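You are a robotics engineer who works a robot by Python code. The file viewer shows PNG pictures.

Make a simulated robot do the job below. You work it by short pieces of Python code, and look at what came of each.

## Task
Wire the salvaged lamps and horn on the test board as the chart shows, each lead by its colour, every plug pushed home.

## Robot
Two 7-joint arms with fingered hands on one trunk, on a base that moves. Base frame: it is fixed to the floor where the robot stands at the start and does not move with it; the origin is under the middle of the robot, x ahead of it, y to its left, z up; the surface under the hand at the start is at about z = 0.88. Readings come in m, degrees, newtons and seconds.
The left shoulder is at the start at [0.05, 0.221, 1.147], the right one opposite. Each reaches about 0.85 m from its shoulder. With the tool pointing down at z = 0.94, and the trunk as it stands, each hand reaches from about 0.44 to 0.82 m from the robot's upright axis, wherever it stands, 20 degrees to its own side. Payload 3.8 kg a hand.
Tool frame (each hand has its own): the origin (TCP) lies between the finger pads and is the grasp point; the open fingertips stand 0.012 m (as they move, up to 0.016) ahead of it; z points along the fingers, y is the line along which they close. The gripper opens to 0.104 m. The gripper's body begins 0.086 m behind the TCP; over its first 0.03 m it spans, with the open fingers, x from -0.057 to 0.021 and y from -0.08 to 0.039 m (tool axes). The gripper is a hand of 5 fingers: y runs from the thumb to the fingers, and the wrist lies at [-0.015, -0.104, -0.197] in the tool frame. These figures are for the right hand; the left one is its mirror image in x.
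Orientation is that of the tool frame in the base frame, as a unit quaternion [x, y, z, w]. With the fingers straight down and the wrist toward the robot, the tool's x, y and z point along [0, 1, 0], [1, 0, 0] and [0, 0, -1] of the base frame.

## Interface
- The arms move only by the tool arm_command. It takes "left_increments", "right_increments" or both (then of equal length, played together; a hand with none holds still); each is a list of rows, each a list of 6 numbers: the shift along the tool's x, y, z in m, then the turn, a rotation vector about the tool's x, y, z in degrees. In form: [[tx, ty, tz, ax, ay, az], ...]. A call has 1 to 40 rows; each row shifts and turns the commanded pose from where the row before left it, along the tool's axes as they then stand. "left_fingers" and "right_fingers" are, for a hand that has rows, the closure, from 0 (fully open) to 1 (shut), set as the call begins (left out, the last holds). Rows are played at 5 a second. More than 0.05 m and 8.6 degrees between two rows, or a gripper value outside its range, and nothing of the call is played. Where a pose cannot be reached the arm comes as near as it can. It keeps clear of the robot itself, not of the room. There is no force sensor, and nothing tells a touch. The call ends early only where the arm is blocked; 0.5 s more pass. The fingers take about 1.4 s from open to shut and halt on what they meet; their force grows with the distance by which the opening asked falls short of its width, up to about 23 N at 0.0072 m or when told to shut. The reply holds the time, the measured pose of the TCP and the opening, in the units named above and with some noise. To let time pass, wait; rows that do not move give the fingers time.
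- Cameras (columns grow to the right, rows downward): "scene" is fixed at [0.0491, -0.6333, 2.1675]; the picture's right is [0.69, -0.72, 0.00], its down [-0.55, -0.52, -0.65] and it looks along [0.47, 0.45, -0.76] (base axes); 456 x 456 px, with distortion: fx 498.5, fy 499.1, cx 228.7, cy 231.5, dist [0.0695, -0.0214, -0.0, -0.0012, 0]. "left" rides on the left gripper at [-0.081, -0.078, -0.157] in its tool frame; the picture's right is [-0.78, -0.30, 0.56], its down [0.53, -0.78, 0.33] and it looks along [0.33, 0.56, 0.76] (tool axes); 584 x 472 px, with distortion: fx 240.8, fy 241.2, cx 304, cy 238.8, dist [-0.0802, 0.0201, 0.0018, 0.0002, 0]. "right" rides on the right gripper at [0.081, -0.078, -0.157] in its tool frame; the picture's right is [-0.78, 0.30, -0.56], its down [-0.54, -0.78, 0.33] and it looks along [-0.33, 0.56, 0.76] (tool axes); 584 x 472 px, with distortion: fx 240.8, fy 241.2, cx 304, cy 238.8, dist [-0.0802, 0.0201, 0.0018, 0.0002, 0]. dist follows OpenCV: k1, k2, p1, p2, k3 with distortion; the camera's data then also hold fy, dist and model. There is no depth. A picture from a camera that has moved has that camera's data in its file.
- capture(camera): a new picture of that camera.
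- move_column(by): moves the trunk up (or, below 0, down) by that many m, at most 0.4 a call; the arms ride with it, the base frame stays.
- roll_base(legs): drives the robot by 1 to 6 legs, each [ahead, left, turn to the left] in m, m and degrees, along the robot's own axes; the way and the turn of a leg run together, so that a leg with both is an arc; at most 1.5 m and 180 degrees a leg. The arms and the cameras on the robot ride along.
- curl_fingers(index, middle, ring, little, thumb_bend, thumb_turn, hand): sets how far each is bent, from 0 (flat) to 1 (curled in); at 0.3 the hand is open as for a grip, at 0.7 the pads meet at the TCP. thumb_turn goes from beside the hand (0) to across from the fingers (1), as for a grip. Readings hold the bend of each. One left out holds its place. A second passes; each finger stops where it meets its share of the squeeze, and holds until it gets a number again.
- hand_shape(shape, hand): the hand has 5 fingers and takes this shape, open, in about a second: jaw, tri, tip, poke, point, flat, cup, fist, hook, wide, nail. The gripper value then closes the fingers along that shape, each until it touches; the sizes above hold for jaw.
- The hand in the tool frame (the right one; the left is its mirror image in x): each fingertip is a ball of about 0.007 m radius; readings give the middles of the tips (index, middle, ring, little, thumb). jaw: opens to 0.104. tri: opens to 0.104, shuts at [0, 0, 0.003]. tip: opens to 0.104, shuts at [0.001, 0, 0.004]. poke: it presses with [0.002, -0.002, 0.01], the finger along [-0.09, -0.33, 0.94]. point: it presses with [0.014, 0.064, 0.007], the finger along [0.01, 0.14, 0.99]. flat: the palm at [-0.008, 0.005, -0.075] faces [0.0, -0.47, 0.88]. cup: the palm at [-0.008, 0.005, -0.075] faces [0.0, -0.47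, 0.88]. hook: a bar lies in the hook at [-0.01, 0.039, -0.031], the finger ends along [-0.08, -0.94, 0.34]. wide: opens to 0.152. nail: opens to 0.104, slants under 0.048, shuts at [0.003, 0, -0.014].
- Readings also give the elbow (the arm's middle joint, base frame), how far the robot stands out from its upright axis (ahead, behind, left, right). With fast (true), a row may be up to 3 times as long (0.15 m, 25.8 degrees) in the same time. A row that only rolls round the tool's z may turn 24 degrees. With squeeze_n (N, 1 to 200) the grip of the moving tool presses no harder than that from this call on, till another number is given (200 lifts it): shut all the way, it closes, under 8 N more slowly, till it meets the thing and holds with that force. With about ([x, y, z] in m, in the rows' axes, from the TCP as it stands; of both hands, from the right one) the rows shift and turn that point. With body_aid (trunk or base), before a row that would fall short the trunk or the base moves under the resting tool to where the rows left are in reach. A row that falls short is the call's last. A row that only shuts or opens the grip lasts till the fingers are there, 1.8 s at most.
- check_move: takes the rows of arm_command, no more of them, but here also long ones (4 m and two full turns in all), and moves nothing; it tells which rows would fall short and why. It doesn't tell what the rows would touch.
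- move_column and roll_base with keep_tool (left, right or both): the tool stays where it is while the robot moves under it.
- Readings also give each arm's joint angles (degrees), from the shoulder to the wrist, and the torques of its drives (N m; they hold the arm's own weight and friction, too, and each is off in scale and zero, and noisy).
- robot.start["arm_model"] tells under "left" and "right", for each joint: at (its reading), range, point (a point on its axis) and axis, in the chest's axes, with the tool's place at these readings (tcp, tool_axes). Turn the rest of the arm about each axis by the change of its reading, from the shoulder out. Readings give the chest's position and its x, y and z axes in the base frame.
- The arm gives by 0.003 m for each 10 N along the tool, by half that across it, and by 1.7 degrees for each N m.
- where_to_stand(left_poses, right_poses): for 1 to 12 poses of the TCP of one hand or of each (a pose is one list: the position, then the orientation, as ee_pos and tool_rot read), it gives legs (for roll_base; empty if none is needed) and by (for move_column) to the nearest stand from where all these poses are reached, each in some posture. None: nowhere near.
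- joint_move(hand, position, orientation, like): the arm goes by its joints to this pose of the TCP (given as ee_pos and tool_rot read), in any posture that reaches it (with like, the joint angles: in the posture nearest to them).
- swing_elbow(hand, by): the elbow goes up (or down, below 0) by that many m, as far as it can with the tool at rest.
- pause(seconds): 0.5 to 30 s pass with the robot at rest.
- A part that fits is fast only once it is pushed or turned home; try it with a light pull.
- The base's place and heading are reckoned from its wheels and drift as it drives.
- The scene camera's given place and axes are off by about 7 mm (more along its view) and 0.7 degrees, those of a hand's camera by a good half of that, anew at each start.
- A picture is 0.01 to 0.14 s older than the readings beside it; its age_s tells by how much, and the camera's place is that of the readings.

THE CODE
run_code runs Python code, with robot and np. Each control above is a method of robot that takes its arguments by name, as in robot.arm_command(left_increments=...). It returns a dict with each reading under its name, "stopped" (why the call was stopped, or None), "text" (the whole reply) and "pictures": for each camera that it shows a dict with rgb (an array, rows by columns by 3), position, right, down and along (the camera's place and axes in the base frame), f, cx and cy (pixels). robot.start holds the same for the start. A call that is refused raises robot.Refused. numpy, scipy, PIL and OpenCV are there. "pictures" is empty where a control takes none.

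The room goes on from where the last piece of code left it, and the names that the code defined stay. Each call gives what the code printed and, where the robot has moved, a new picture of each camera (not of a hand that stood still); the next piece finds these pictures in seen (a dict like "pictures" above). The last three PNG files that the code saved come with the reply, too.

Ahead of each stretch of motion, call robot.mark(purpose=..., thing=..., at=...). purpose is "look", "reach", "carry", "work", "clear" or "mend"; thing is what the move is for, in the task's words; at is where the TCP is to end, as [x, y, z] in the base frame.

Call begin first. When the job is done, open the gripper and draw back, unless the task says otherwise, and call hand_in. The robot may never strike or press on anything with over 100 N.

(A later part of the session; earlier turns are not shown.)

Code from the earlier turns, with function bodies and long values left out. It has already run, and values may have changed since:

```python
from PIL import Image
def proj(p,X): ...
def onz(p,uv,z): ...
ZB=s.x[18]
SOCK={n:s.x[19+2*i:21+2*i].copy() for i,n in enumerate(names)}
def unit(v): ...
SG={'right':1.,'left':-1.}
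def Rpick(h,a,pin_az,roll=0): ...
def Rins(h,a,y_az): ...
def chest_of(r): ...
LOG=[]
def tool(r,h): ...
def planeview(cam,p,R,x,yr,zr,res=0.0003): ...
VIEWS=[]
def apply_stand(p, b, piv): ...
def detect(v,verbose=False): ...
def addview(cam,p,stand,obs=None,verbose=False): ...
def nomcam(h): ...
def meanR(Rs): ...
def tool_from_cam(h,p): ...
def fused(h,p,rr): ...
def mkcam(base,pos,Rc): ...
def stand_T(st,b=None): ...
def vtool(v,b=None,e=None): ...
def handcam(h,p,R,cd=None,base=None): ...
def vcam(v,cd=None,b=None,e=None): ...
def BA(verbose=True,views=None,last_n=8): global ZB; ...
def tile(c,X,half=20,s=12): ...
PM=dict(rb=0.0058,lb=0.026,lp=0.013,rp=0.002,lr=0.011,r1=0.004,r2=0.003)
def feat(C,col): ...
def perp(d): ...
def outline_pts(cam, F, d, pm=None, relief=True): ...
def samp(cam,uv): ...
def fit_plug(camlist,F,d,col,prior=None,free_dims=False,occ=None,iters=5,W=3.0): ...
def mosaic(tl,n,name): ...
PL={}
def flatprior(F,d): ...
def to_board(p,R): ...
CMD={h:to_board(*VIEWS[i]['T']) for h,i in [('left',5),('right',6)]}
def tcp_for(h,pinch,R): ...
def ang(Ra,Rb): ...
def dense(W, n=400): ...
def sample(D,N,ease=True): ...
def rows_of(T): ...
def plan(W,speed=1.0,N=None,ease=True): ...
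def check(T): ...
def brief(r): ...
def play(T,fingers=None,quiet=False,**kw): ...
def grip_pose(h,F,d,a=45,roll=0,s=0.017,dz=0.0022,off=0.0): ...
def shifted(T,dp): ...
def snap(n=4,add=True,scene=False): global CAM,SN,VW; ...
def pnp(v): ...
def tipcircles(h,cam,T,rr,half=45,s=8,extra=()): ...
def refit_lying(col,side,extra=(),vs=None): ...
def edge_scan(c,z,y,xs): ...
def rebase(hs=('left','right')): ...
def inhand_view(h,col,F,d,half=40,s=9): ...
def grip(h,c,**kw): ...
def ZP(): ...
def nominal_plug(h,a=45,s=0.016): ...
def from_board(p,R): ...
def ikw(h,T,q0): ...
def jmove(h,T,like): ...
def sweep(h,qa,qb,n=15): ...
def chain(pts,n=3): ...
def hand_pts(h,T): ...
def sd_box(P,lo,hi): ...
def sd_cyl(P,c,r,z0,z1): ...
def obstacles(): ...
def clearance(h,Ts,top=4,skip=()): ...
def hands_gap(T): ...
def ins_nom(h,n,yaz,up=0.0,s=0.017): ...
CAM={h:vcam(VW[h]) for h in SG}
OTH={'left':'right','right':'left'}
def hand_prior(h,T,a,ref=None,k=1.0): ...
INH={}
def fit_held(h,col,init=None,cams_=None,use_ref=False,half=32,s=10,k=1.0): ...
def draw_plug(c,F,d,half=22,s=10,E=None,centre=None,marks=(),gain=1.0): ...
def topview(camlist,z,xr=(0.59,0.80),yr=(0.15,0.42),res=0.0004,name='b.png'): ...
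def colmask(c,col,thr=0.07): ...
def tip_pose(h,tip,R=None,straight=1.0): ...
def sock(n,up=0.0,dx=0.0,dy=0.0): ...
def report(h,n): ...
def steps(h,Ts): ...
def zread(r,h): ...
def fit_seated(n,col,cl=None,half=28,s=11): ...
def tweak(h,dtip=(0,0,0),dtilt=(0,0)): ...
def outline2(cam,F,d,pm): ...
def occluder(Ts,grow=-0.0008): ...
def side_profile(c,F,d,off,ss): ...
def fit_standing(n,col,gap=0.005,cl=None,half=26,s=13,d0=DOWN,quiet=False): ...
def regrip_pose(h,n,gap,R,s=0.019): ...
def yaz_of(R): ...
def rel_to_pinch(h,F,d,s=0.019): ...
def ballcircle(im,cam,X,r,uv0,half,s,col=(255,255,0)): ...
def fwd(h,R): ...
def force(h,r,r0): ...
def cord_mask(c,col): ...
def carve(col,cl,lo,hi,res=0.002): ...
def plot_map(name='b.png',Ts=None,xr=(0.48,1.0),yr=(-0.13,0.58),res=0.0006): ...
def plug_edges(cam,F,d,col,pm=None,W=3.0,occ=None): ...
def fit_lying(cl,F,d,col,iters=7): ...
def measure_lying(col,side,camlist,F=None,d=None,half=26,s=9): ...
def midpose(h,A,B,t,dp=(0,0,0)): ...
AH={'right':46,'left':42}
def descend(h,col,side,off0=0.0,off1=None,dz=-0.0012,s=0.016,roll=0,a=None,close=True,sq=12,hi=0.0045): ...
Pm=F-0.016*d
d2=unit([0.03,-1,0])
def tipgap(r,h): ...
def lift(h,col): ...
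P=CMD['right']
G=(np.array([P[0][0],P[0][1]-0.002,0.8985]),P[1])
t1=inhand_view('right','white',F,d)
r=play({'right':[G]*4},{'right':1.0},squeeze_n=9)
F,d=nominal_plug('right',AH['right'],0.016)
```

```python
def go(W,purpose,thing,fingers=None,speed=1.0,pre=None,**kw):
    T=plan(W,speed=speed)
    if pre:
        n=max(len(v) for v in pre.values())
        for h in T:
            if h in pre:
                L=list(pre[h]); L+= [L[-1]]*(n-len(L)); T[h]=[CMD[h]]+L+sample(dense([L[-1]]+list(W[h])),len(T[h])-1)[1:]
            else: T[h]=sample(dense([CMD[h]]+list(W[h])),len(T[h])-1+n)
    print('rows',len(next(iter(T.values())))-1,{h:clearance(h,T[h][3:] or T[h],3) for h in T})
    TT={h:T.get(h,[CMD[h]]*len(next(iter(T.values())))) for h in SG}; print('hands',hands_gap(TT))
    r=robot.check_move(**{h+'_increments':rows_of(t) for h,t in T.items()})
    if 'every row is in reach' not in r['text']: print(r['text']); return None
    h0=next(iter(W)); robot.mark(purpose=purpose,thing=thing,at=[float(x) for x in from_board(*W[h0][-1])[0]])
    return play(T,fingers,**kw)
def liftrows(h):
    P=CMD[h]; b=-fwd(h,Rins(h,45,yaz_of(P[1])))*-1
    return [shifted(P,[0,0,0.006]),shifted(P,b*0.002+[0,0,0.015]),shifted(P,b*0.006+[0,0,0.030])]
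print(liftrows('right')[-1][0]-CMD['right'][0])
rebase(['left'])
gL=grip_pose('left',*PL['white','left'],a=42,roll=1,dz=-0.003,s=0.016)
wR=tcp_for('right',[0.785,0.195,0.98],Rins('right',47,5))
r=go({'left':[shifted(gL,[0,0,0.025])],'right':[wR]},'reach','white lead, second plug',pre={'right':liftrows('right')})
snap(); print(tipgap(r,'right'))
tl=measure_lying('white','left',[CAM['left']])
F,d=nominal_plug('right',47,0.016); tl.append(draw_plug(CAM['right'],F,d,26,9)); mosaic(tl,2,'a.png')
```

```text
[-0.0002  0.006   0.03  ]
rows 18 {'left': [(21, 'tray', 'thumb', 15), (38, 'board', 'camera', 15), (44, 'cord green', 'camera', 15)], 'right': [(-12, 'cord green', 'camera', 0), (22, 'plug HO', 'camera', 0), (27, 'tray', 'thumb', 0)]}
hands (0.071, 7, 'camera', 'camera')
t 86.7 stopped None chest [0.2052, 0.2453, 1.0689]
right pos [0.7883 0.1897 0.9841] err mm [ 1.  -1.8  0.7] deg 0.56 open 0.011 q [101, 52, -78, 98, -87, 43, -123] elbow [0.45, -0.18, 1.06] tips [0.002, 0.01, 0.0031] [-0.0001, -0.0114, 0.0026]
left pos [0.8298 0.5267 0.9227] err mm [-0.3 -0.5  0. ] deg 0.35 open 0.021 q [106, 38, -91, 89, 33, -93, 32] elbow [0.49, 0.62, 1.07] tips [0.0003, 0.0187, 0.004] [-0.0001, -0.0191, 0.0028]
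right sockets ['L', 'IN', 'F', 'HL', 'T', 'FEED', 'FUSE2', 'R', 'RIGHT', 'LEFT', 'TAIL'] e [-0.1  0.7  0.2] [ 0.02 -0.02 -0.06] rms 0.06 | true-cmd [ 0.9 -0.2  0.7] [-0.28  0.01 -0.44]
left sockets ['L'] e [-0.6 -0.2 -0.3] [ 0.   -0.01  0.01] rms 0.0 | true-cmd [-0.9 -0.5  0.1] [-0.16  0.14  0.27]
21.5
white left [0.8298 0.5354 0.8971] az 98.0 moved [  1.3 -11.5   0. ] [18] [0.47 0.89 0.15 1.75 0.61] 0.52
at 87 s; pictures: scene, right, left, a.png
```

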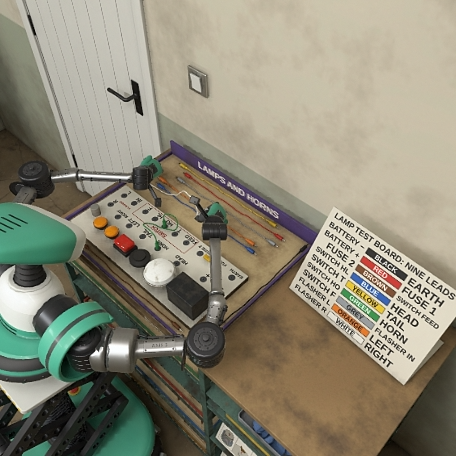

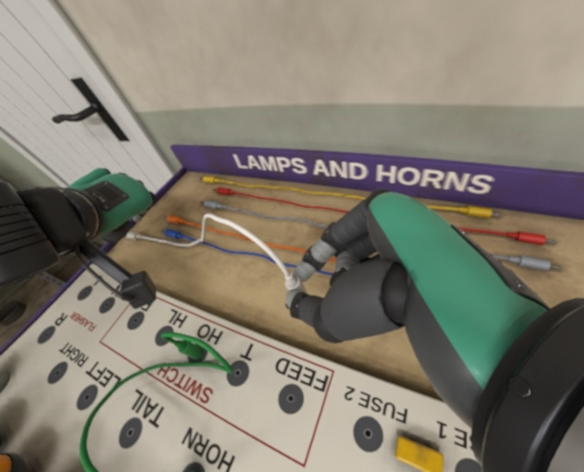

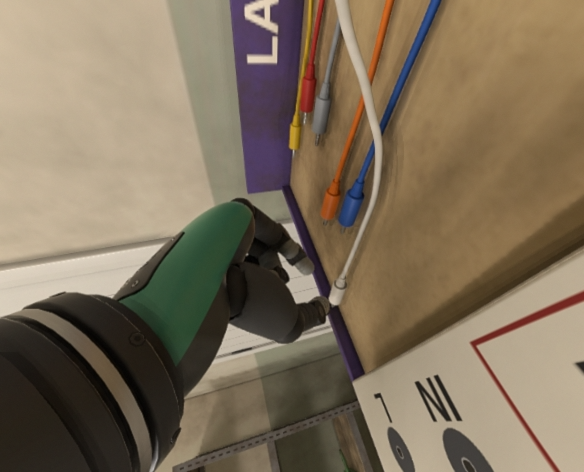

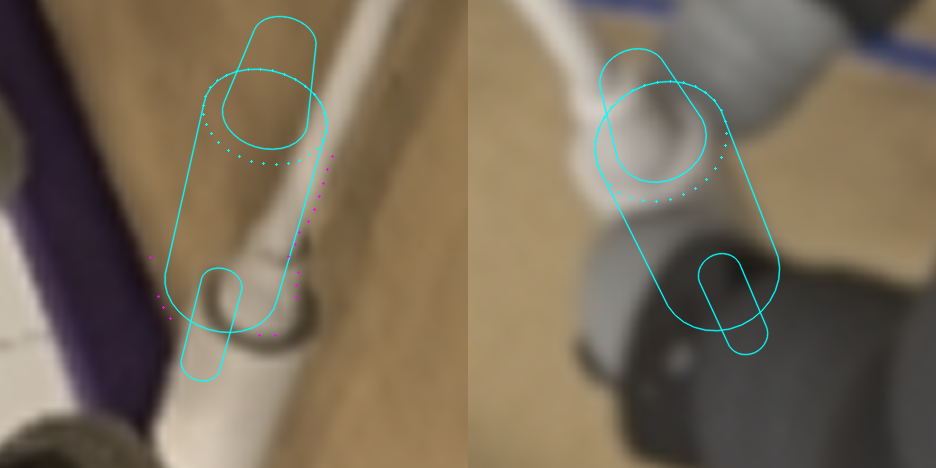

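```python
def init_lying(c,uv_rear,uv_front):
    A=onz(c,np.array(uv_rear,float),ZP()); B=onz(c,np.array(uv_front,float),ZP()); d=unit(B-A); return A+d*PM['lb'],d
F,d=init_lying(CAM['left'],(340,285),(335,299)); print(F,d)
tl=measure_lying('white','left',[CAM['left'],CAM['right']],F,d,half=30,s=10)
mosaic(tl,2,'a.png')
ys=np.arange(0.55,0.59,0.0005)
for cn,c in [('left',vcam(VIEWS[13])),('right',vcam(VIEWS[6]))]:
    G=np.stack([np.full_like(ys,0.79),ys,np.full_like(ys,ZB-0.0205)],-1); I=samp(c,proj(c,G)[None])[0]; q=I[:,2]/I[:,1]; print(cn,ys[np.argmax(q>1.0)],ys[len(q)-1-np.argmax(q[::-1]>1.0)],c['position'])
```

```text
[0.8211 0.5548 0.8971] [-0.0811  0.9967  0.    ]
white left [0.8222 0.5559 0.8971] az 95.0 moved [-7.6 20.5  0.1] [38, 32] [0.2  0.74 0.15 0.91 0.4 ] 0.43
left 0.5714999999999977 0.586999999999996 [0.6933 0.3967 1.134 ]
right 0.5709999999999977 0.5874999999999959 [0.5477 0.2869 1.2532]
at 87 s; pictures: a.png
```

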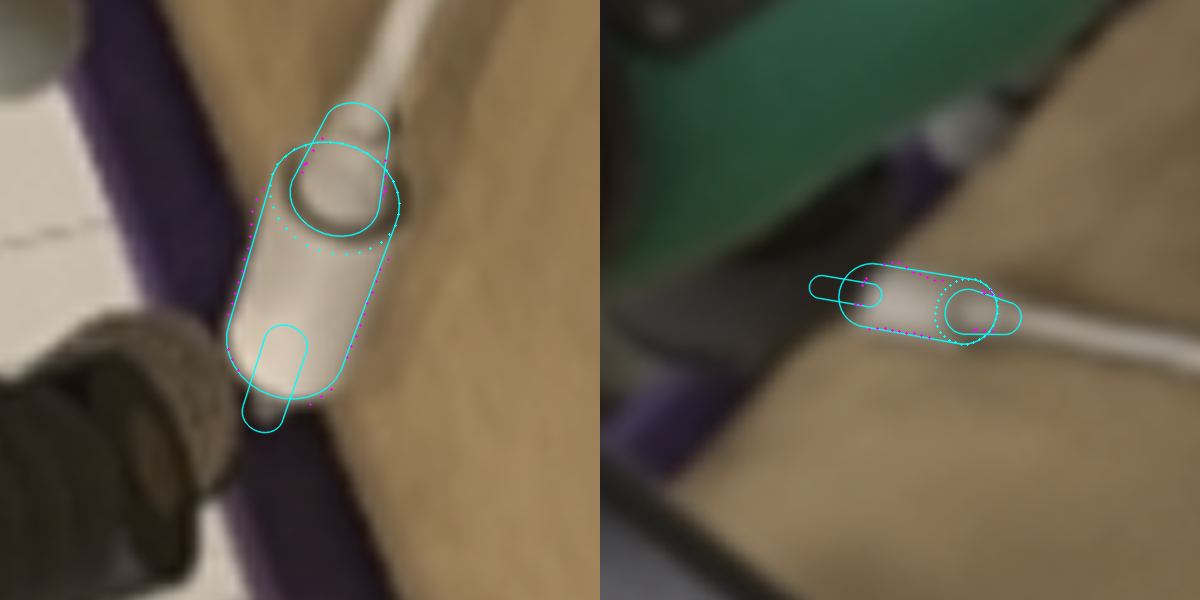

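```python
F,d=PL['white','left']; Pm=F-0.016*d; d2=unit([-0.05,1,0]); PL['white','left']=(Pm+0.016*d2,d2)
r=descend('left','white','left',off0=0.0,dz=-0.0032,roll=1,sq=9); print(tipgap(r,'left'))
snap(add=False); INH.pop('left',None)
F,d=nominal_plug('left',AH['left'],0.016); mosaic([inhand_view('left','white',F,d)],1,'a.png')
```

```text
down: err [1.3 1.3 2.3] tips [0.0003, 0.0187, 0.004] [0.0008, -0.0183, 0.0031] force [-0.1 -0.  -5.4]
t 89.1 stopped None chest [0.2059, 0.246, 1.0641]
right pos [0.7882 0.19   0.9825] err mm [ 0.9 -1.5 -0.9] deg 0.35 open 0.011 q [104, 52, -80, 98, -86, 42, -123] elbow [0.45, -0.19, 1.06] tips [0.002, 0.01, 0.0031] [-0.0001, -0.0114, 0.0026]
left pos [0.8274 0.5351 0.901 ] err mm [ 1.7 -1.3  3.5] deg 0.72 open 0.0014 q [106, 38, -94, 88, 32, -94, 36] elbow [0.49, 0.62, 1.06] tips [0.0005, 0.0112, 0.0054] [-0.0005, -0.0096, 0.0033]
20.9
right sockets ['L', 'IN', 'F', 'HL', 'T', 'FEED', 'FUSE2', 'R', 'RIGHT', 'LEFT', 'TAIL'] e [0.3 0.7 0.6] [-0.07  0.04 -0.05] rms 0.06 | true-cmd [ 0.7 -0.6 -0.2] [-0.35  0.05 -0.42]
left sockets [] e [0. 0. 0.] [0. 0. 0.] rms None | true-cmd [ 1.9 -1.1  3.1] [ 0.05 -0.73 -0.29]
at 89 s; pictures: scene, left, a.png
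```

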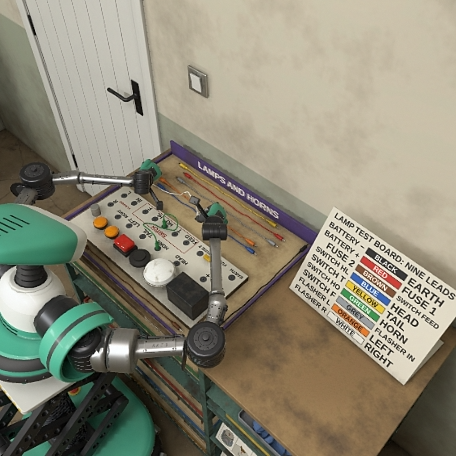

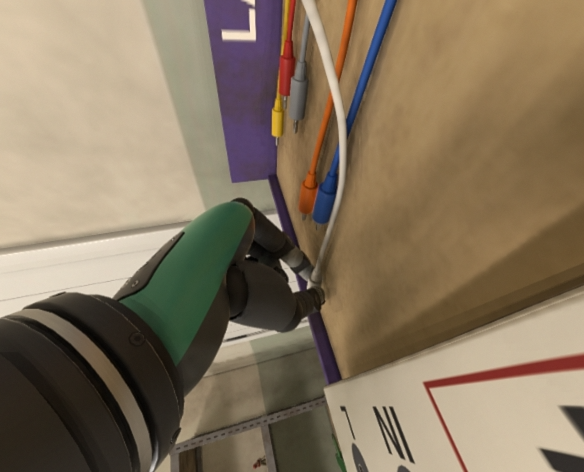

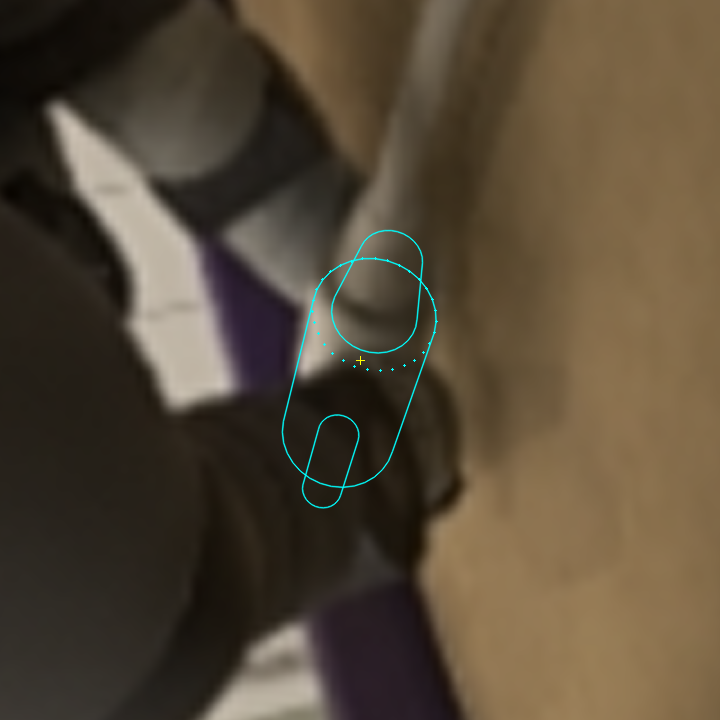

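```python
def ins_nom(h,n,yaw,up=0.0,s=0.017,a=None): return tcp_for(h,[*SOCK[n],ZB+s+up],Rins(h,AH[h] if a is None else a,yaw*SG[h]))
hL=ins_nom('left','R',5,up=0.026); hR=ins_nom('right','RIGHT',15,up=0.026,a=49)
print(clearance('left',ins_nom('left','R',5,0)),clearance('right',ins_nom('right','RIGHT',15,0,a=52)))
WL=[tcp_for('left',[0.76,0.53,1.02],Rpick('left',85,90)),shifted(hL,[-0.04,0.025,0.065]),hL]
WR=[tcp_for('right',[0.735,0.31,1.04],Rins('right',48,10)),shifted(hR,[-0.04,-0.025,0.07]),hR]
r=go({'left':WL,'right':WR},'carry','white lead',pre={'left':liftrows('left')},speed=0.9)
if r:
    snap(scene=True); print(tipgap(r,'left'),tipgap(r,'right')); INH.clear()
    tl=[]
    for h in ['left','right']:
        F,d=nominal_plug(h,AH[h],0.016)
        for c in [h,OTH[h]]: tl.append(draw_plug(CAM[c],F,d,32,10))
    mosaic(tl,2,'a.png')
```

```text
[(11, 'board', 'index'), (25, 'can', 'thumb'), (31, 'tray', 'index'), (76, 'indR', 'thumb')] [(-7, 'cord green', 'palm'), (4, 'board', 'little'), (25, 'indL', 'thumb'), (25, 'tray', 'little')]
rows 22 {'left': [(26, 'tray', 'thumb', 0), (30, 'can', 'thumb', 18), (37, 'board', 'index', 19)], 'right': [(15, 'cord green', 'palm', 19), (30, 'indR', 'thumb', 17), (33, 'board', 'little', 19)]}
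hands (0.05, 22, 'thumb', 'index')
t 94.2 stopped None chest [0.2063, 0.2451, 1.0645]
right pos [0.6396 0.4379 0.9572] err mm [ 0.9 -0.3 -1.2] deg 0.3 open 0.0087 q [107, 24, -89, 110, -121, 41, -77] elbow [0.52, -0.07, 1.07] tips [0.0011, 0.0103, 0.0041] [0.0005, -0.0103, 0.0035]
left pos [0.6578 0.5144 0.9577] err mm [-0.   4.9 -1.1] deg 0.03 open 0.0 q [88, 94, -68, 116, 120, -47, 22] elbow [0.25, 0.76, 1.07] tips [-0.0013, 0.0105, 0.0061] [-0.0004, -0.0116, 0.0026]
right sockets ['L', 'R', 'LEFT'] e [ 0.3  1.2 -0.5] [-0.02 -0.02 -0.1 ] rms 0.05 | true-cmd [ 1.3  0.4 -1.4] [-0.29  0.08 -0.36]
left sockets ['IN', 'F', 'RIGHT'] e [ 0.3 -0.7  0.7] [-0.05 -0.06 -0.01] rms 0.02 | true-cmd [ 0.3  3.2 -0.9] [-0.12 -0.11  0.04]
22.4 20.6
at 94 s; pictures: scene, right, left, a.png
```

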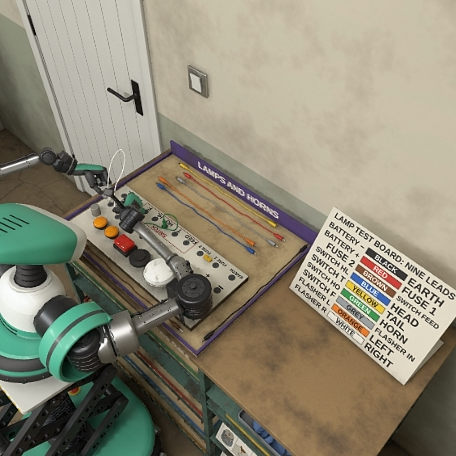

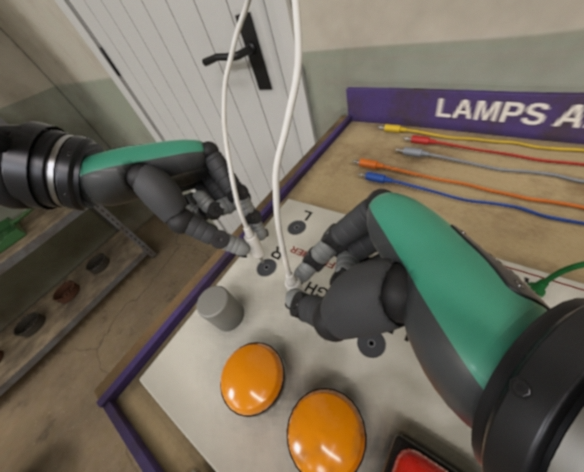

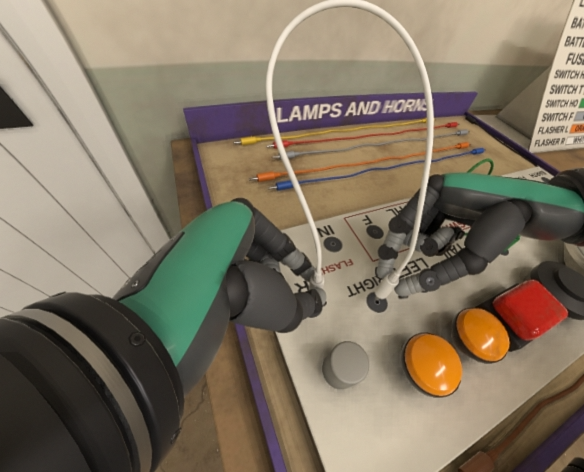

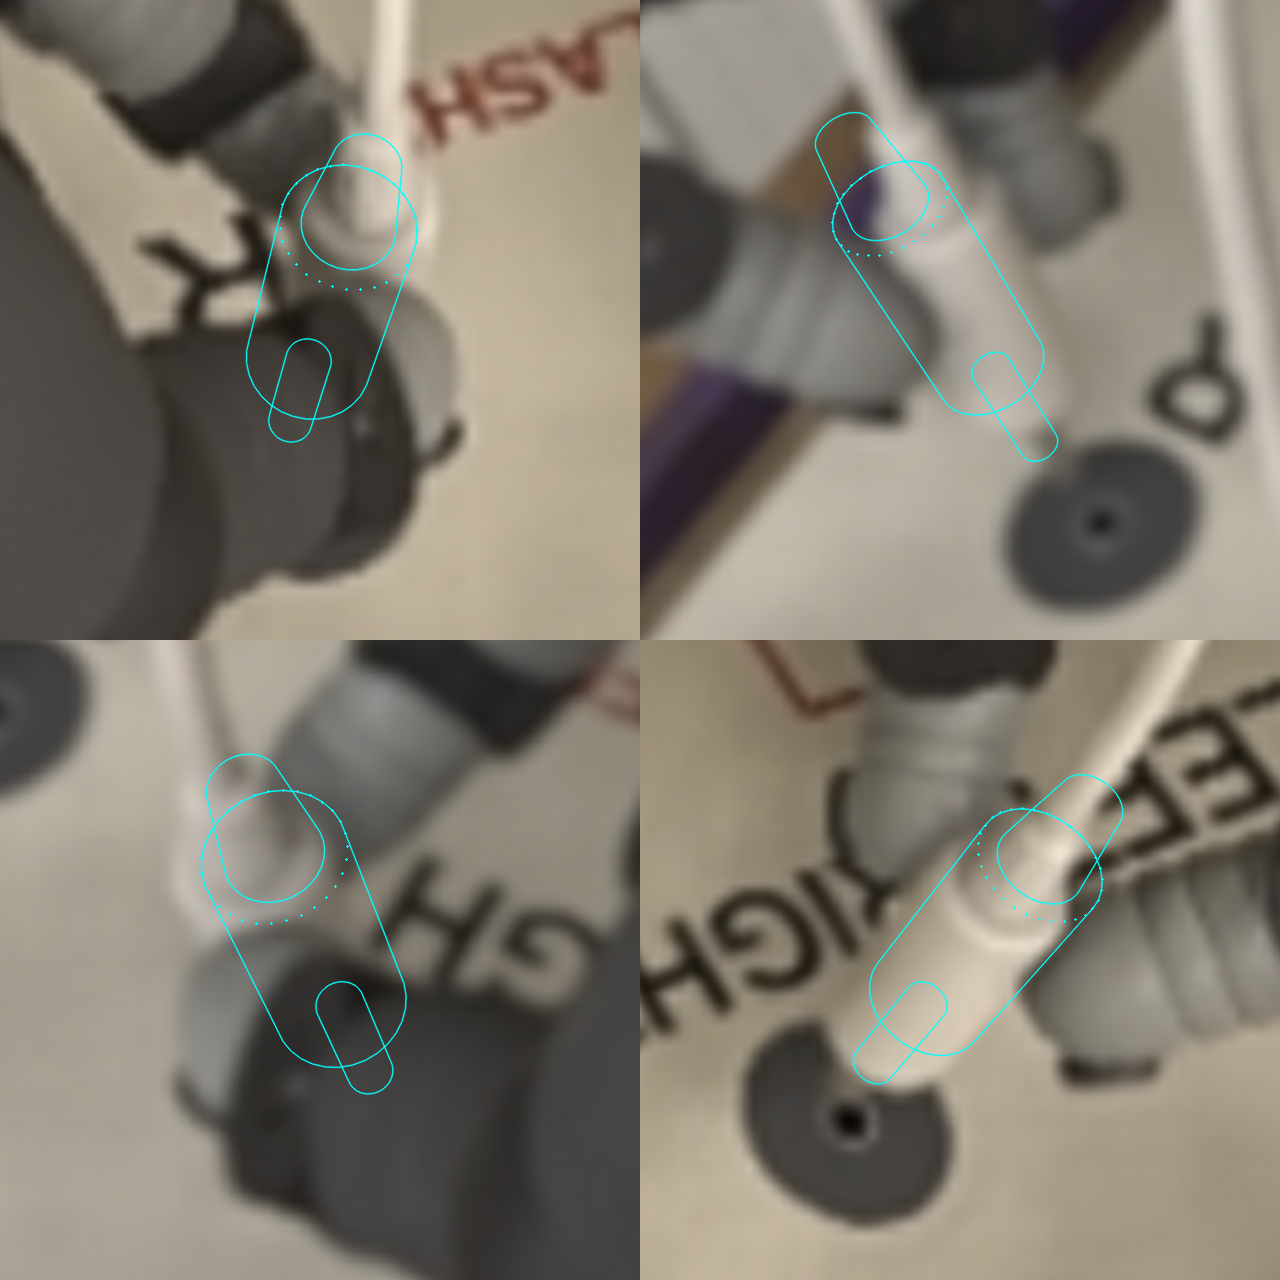

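```python
import inspect
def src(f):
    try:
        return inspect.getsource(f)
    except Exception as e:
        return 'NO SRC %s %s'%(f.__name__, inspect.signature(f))
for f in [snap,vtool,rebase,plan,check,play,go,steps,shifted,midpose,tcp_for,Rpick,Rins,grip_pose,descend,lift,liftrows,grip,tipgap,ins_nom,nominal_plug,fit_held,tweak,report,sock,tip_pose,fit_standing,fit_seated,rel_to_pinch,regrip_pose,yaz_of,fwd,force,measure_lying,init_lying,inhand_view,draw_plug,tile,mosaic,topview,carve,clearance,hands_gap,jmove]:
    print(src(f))
```

```text
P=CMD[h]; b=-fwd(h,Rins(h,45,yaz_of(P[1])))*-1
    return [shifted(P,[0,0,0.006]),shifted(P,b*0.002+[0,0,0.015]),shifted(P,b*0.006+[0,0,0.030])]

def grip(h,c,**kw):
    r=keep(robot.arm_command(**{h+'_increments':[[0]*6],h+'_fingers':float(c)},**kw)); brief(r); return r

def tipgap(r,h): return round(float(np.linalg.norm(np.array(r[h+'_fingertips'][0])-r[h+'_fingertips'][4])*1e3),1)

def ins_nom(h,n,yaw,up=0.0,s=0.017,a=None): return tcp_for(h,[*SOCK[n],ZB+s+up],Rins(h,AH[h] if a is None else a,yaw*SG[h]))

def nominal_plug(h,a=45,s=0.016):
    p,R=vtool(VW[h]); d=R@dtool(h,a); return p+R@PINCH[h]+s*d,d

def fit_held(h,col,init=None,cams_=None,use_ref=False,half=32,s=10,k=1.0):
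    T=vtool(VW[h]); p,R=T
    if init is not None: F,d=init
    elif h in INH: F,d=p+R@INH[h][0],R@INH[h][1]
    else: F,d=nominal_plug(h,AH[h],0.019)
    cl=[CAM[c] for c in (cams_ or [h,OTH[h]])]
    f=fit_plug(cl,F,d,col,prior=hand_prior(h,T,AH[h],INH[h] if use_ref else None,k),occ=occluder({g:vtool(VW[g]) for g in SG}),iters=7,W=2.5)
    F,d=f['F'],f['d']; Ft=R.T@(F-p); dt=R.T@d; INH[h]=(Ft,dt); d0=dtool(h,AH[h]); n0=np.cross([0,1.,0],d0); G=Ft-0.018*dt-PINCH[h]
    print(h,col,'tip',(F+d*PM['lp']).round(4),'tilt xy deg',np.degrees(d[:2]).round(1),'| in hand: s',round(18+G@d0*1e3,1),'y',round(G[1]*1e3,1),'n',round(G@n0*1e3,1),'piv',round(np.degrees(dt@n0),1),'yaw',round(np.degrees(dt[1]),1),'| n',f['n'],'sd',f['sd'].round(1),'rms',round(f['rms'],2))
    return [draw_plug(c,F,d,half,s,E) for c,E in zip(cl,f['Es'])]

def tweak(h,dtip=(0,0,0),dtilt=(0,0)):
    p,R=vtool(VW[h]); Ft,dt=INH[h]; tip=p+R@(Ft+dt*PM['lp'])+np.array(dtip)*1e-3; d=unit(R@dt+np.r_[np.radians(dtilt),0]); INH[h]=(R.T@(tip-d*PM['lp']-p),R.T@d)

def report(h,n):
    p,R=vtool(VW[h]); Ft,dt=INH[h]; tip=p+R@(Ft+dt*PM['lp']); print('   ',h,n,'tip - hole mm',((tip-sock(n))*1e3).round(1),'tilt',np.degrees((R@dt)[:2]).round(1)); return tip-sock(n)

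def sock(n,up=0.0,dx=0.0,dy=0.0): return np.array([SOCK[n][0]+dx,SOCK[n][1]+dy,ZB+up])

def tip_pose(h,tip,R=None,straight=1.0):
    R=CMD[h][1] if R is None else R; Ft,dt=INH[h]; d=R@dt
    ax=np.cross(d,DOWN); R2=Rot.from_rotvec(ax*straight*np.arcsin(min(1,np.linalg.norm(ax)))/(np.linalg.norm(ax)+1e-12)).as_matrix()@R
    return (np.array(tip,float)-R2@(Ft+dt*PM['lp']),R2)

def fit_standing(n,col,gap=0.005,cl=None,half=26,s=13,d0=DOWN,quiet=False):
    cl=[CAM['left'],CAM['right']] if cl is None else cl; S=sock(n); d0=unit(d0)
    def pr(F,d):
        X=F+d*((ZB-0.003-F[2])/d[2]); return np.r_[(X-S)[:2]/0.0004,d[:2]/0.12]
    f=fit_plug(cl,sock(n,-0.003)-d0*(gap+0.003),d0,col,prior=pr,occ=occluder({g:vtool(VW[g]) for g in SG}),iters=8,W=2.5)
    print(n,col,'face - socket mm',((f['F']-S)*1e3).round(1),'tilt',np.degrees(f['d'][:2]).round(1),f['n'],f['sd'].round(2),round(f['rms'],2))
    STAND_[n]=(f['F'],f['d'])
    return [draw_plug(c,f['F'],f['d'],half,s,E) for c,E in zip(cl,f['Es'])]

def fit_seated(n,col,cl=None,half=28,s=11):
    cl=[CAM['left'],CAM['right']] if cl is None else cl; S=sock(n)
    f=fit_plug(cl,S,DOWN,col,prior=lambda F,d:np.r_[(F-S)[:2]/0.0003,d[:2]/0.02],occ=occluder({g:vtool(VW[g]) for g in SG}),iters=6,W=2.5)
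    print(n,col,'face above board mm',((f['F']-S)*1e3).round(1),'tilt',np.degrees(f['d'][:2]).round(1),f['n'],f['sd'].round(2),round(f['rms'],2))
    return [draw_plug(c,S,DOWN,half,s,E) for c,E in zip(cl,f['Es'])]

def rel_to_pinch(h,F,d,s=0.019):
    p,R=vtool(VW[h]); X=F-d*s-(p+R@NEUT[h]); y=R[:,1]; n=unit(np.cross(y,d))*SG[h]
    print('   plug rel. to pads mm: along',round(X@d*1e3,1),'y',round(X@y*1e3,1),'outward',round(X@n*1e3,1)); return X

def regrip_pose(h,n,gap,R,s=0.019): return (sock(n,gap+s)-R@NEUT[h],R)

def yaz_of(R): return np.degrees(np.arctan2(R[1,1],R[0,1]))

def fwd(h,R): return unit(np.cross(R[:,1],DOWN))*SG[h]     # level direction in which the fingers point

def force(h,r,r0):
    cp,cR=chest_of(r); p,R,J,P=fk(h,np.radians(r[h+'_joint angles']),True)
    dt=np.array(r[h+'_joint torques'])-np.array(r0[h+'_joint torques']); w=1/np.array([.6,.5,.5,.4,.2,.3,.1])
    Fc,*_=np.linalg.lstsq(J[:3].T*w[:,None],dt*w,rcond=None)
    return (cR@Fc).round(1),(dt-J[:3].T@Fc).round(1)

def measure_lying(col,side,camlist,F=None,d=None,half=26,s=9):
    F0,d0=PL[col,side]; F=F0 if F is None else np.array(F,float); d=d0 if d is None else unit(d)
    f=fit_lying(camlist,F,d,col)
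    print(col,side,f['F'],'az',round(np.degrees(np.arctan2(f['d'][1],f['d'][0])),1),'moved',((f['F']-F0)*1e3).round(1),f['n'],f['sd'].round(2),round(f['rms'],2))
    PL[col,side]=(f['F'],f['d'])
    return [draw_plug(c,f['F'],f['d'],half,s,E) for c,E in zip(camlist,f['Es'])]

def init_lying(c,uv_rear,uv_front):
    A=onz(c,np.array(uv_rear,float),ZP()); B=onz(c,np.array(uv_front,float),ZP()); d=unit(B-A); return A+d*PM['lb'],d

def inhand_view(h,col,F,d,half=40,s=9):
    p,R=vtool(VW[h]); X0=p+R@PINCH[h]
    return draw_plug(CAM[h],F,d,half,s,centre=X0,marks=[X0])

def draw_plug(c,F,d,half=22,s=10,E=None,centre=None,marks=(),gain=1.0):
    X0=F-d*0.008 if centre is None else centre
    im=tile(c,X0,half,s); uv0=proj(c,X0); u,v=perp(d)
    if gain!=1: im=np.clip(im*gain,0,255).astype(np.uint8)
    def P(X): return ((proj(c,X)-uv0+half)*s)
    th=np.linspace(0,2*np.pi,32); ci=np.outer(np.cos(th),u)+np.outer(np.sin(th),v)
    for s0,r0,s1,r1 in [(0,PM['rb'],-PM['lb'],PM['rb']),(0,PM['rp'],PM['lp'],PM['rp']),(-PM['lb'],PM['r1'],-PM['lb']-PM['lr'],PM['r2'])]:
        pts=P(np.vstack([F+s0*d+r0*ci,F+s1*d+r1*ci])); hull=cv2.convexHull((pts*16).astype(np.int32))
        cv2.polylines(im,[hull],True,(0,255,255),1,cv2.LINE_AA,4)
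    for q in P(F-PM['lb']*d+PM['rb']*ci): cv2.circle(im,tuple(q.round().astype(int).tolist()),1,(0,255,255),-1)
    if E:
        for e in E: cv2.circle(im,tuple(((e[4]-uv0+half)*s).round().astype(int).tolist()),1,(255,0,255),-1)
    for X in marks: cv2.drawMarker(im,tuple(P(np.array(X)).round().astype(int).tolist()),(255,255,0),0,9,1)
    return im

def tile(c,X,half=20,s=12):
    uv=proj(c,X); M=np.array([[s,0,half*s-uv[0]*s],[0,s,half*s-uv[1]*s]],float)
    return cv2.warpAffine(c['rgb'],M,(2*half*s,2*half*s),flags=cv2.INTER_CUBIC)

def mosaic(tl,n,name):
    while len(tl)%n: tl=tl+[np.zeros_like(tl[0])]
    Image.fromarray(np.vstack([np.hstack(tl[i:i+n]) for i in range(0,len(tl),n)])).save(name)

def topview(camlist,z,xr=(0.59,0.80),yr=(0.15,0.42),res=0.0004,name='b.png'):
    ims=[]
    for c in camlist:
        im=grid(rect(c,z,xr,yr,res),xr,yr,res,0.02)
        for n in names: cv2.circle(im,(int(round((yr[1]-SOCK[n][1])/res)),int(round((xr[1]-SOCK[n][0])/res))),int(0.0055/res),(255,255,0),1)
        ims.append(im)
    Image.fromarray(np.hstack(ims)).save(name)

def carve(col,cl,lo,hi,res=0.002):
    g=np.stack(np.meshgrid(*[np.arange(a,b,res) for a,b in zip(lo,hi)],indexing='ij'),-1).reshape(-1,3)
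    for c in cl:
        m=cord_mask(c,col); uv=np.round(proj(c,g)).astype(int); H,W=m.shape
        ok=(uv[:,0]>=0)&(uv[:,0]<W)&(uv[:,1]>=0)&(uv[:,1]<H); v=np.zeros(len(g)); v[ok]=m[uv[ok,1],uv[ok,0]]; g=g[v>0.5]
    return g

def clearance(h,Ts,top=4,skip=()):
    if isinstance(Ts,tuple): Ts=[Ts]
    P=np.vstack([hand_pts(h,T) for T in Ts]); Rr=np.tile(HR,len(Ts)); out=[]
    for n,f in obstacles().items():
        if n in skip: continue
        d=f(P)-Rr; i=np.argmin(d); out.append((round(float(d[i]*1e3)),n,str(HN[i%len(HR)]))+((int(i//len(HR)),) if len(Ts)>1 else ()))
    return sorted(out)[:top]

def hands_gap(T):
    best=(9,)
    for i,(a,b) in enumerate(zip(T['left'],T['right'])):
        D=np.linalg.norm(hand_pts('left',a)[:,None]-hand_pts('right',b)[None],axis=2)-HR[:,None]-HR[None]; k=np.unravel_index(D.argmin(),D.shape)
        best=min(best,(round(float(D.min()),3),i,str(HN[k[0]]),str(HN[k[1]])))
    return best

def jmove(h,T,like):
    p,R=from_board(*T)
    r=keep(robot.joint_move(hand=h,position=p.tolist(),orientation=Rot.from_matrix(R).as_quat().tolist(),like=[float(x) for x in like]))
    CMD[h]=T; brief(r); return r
at 94 s; pictures: none, as the robot has not moved
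```

```python
tl=[]
for h,n in [('left','R'),('right','RIGHT')]:
    F,d=nominal_plug(h,AH[h],0.0185); F=F-fwd(h,vtool(VW[h])[1])*(-0.003)
    tl+=fit_held(h,'white',init=(F,d),half=30,s=11); report(h,n)
mosaic(tl,2,'a.png')
Image.fromarray(np.hstack([CAM['left']['rgb'],CAM['right']['rgb']])).save('b.png')
```

```text
left white tip [0.6549 0.5086 0.922 ] tilt xy deg [-4.8  3.6] | in hand: s 18.8 y 1.9 n -2.8 piv 3.3 yaw -5.2 | n [27, 44] sd [0.3 0.3 0.2 0.7 0.7] rms 0.62
    left R tip - hole mm [-0.7  2.2 10. ] tilt [-4.8  3.6]
right white tip [0.6364 0.4458 0.9213] tilt xy deg [-0.7  1.6] | in hand: s 19.0 y 0.5 n 3.1 piv -0.0 yaw -0.1 | n [23, 48] sd [0.2 0.3 0.2 0.8 0.5] rms 0.63
    right RIGHT tip - hole mm [0.7 4.4 9.2] tilt [-0.7  1.6]
at 94 s; pictures: a.png, b.png
```

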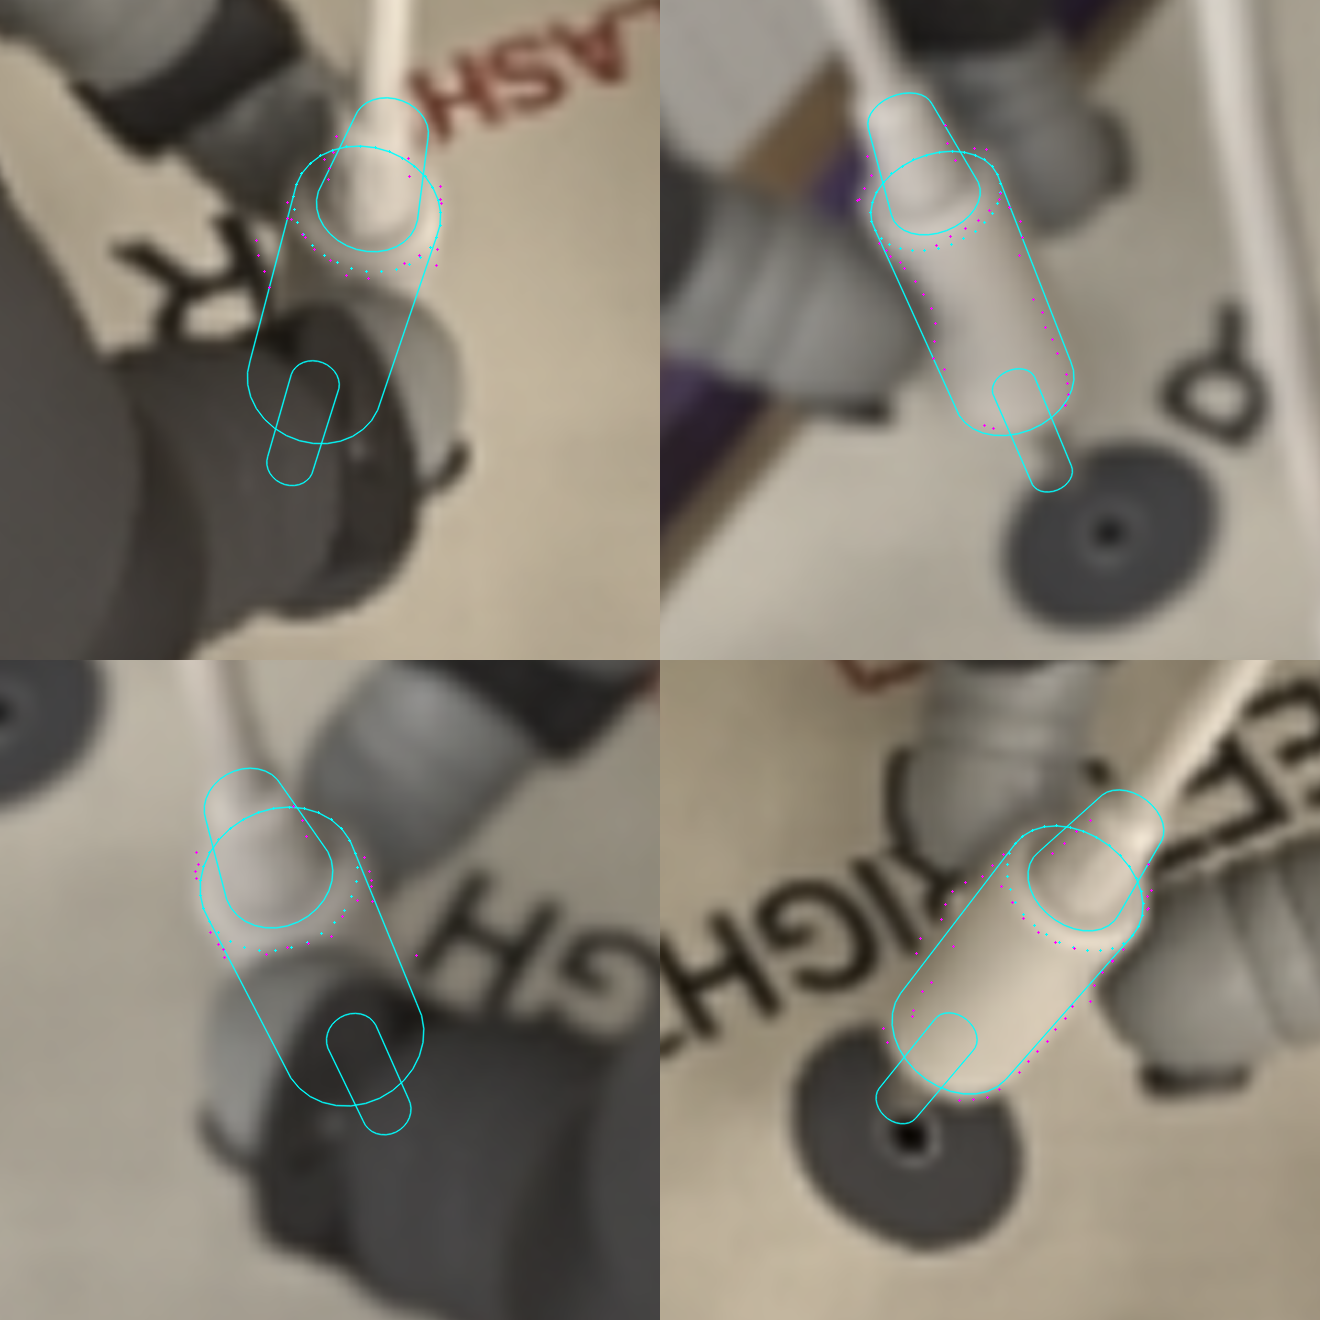

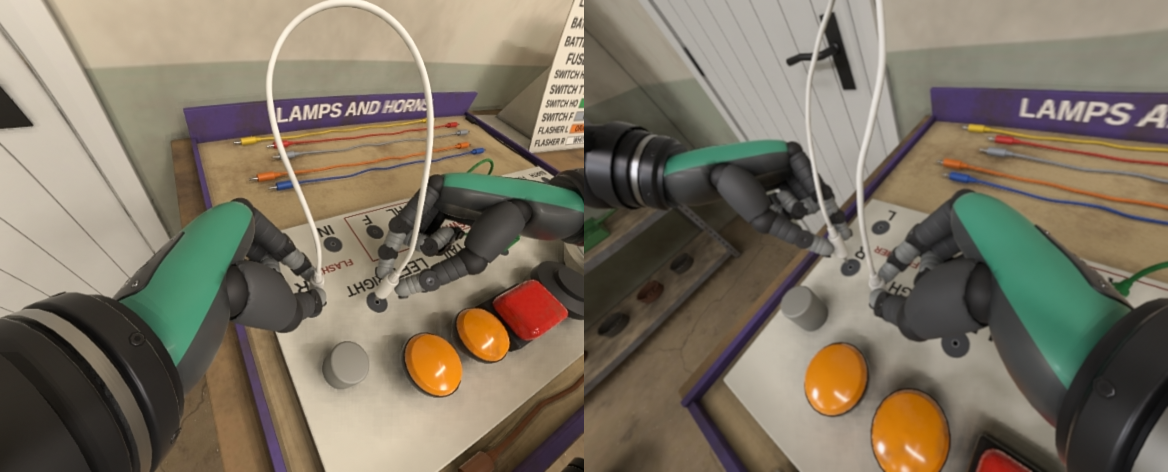

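```python
rebase()
W={'left':[tip_pose('left',sock('R',0.0025),straight=0.7)],'right':[tip_pose('right',sock('RIGHT',0.0025),straight=0.7)]}
T=plan(W,N=2)
for h in T: print(h,clearance(h,T[h][-1]))
print(hands_gap(T))
r=check(T)
robot.mark(purpose='carry',thing='white lead plugs to R and RIGHT',at=[float(x) for x in from_board(*W['right'][0])[0]])
r=play(T); snap()
tl=[]
for h,n in [('left','R'),('right','RIGHT')]:
    tl+=fit_held(h,'white',use_ref=True,k=2,half=30,s=11); report(h,n)
mosaic(tl,2,'a.png')
```

```text
left [(27, 'can', 'thumb'), (28, 'board', 'thumb'), (48, 'tray', 'thumb'), (77, 'indR', 'thumb')]
right [(10, 'cord green', 'palm'), (27, 'board', 'little'), (29, 'indR', 'thumb'), (35, 'indL', 'thumb')]
(0.053, 0, 'thumb', 'index')
every row is in reach
left fingertips at the last pose, as now bent (base frame): [[0.667, 0.502, 0.948], [0.655, 0.553, 0.985], [0.655, 0.57, 0.978], [0.656, 0.582, 0.973], [0.645, 0.507, 0.948]]
right fingertips at the last pose, as now bent (base frame): [[0.647, 0.438, 0.95], [0.647, 0.387, 0.983], [0.65, 0.37, 0.975], [0.651, 0.358, 0.971], [0.627, 0.432, 0.95]]
t 95.0 stopped None chest [0.2062, 0.2451, 1.0645]
right pos [0.6398 0.4341 0.9506] err mm [ 0.7 -0.9  0.2] deg 0.52 open 0.0087 q [106, 25, -89, 110, -122, 42, -77] elbow [0.52, -0.07, 1.07] tips [0.0011, 0.0103, 0.0041] [0.0005, -0.0103, 0.0035]
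left pos [0.6584 0.5123 0.9516] err mm [1.7 0.3 1.3] deg 0.24 open 0.0 q [87, 96, -70, 118, 125, -40, 16] elbow [0.24, 0.76, 1.07] tips [-0.0013, 0.0105, 0.0061] [-0.0004, -0.0116, 0.0026]
right sockets ['L', 'R'] e [0.5 0.6 0.7] [ 0.03 -0.04  0.02] rms 0.01 | true-cmd [ 0.7 -0.5  1.1] [0.55 0.02 0.07]
left sockets ['IN', 'F', 'RIGHT'] e [-0.8  0.2  0.2] [ 0.04 -0.01  0.08] rms 0.03 | true-cmd [0.4 0.3 1.5] [ 0.12 -0.13  0.06]
left white tip [0.6558 0.5063 0.9159] tilt xy deg [-2.3  0.9] | in hand: s 19.0 y 2.2 n -3.0 piv 2.8 yaw -6.1 | n [26, 50] sd [0.2 0.4 0.2 0.8 0.7] rms 0.58
    left R tip - hole mm [ 0.2 -0.   3.8] tilt [-2.3  0.9]
right white tip [0.6393 0.4421 0.9147] tilt xy deg [4.8 2.3] | in hand: s 20.2 y 0.7 n 3.2 piv -0.1 yaw 5.1 | n [26, 51] sd [0.2 0.3 0.2 0.8 0.5] rms 0.53
    right RIGHT tip - hole mm [3.6 0.7 2.6] tilt [4.8 2.3]
at 96 s; pictures: scene, right, left, a.png
```

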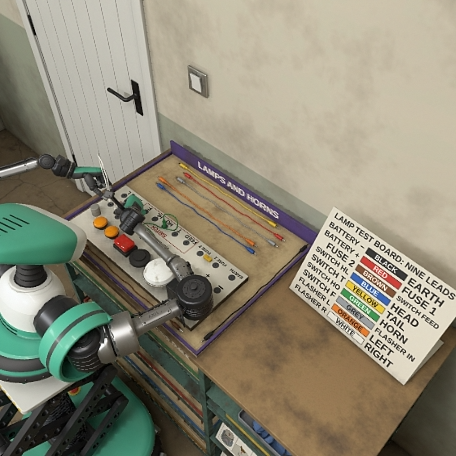

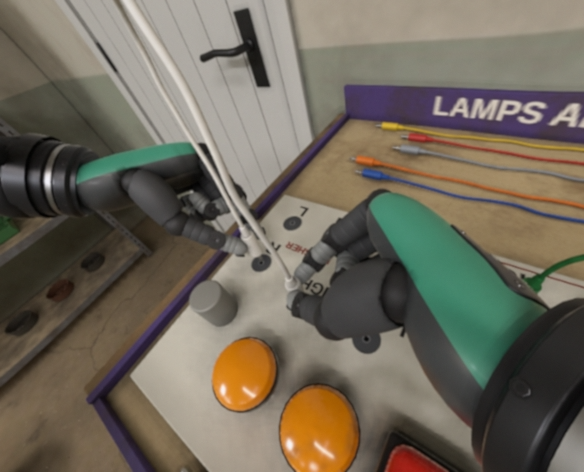

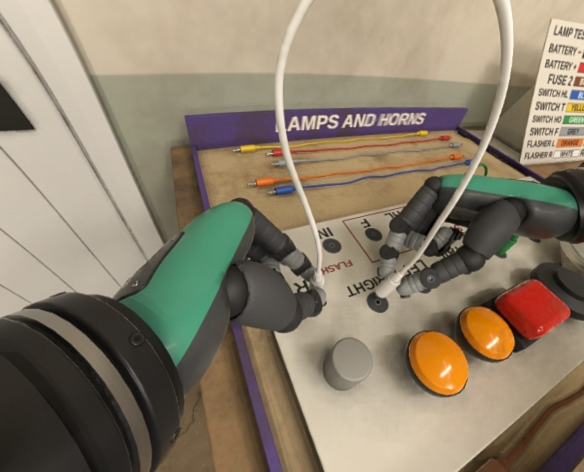

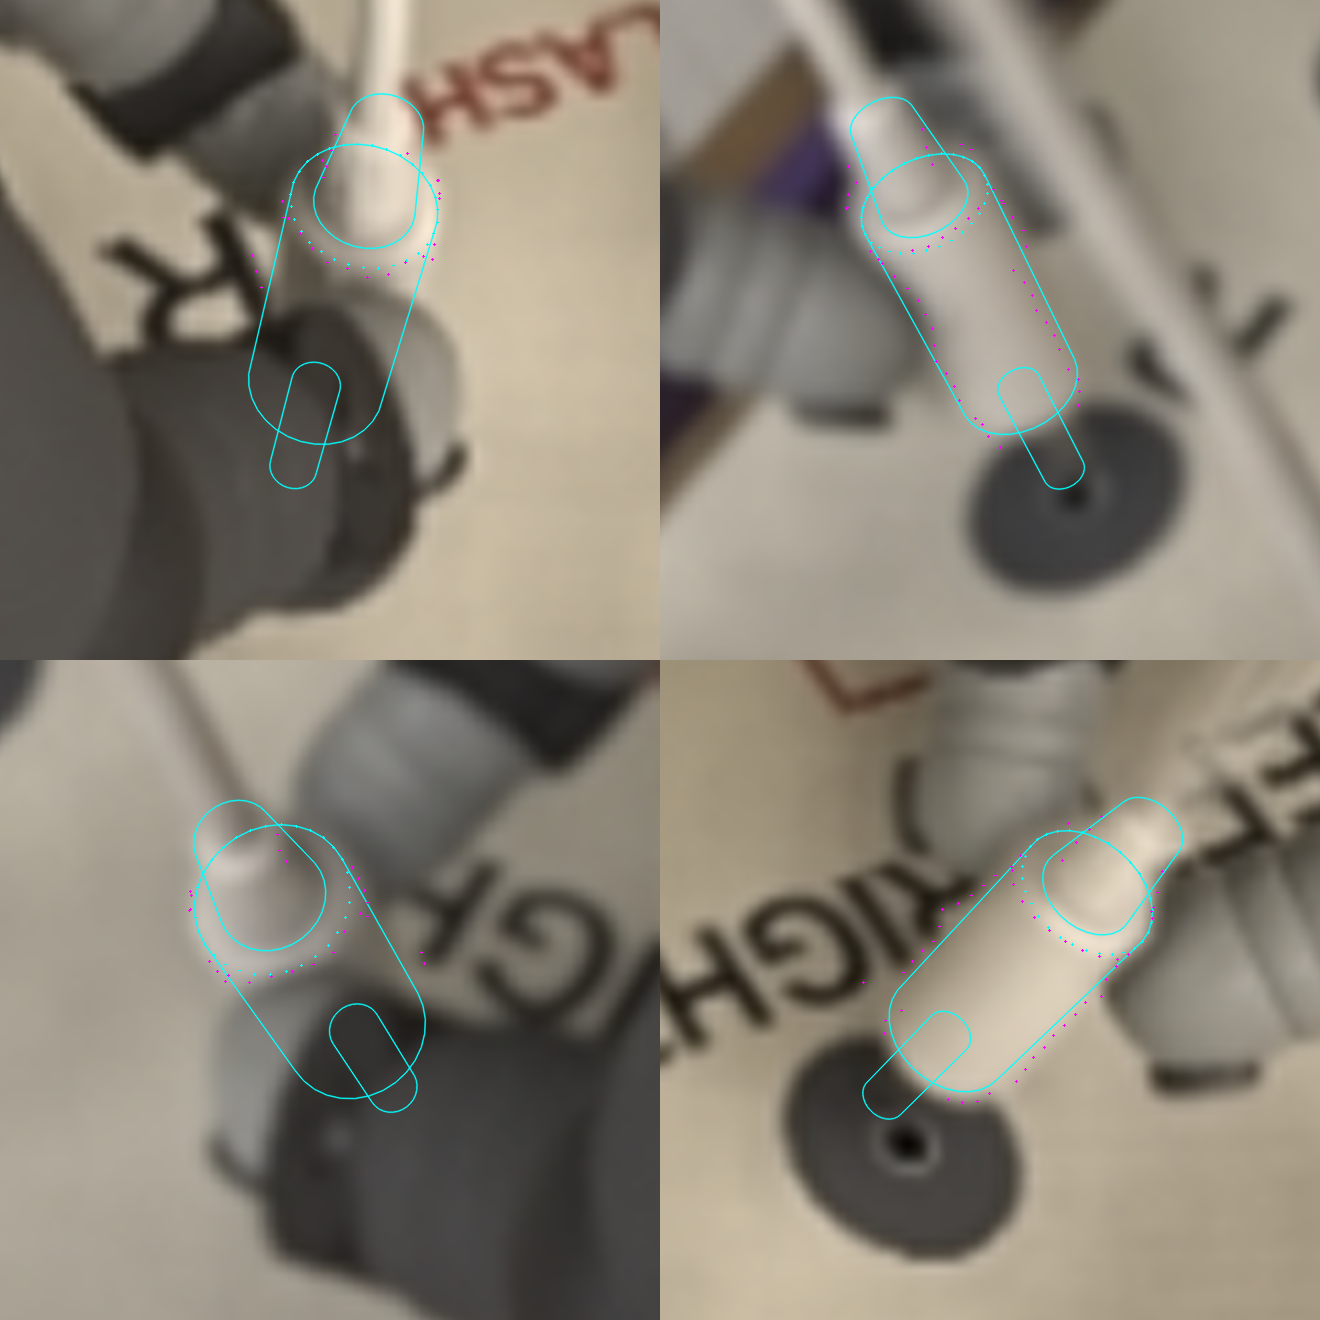

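```python
snap(add=False)
tl=[]
for h,n in [('left','R'),('right','RIGHT')]:
    tl+=fit_held(h,'white',use_ref=True,k=3,half=30,s=11); report(h,n)
mosaic(tl,2,'a.png')
Image.fromarray(np.hstack([CAM['left']['rgb'],CAM['right']['rgb']])).save('b.png')
```

```text
right sockets ['L', 'R'] e [0.5 0.7 0.6] [ 0.03 -0.04  0.03] rms 0.01 | true-cmd [ 0.7 -0.5  1.1] [0.55 0.02 0.08]
left sockets ['IN', 'F', 'RIGHT'] e [-0.9  0.1  0.2] [ 0.04 -0.    0.08] rms 0.04 | true-cmd [0.4 0.2 1.5] [ 0.12 -0.09  0.06]
left white tip [0.6556 0.5062 0.9159] tilt xy deg [-2.4  0.7] | in hand: s 18.9 y 2.1 n -3.0 piv 2.7 yaw -6.1 | n [26, 49] sd [0.3 0.4 0.2 0.9 0.7] rms 0.52
    left R tip - hole mm [ 0.1 -0.2  3.9] tilt [-2.4  0.7]
right white tip [0.6384 0.4418 0.9154] tilt xy deg [3.6 1.7] | in hand: s 19.5 y 0.4 n 3.3 piv -0.3 yaw 3.8 | n [27, 50] sd [0.2 0.3 0.2 0.7 0.5] rms 0.62
    right RIGHT tip - hole mm [2.6 0.5 3.3] tilt [3.6 1.7]
at 96 s; pictures: a.png, b.png
```

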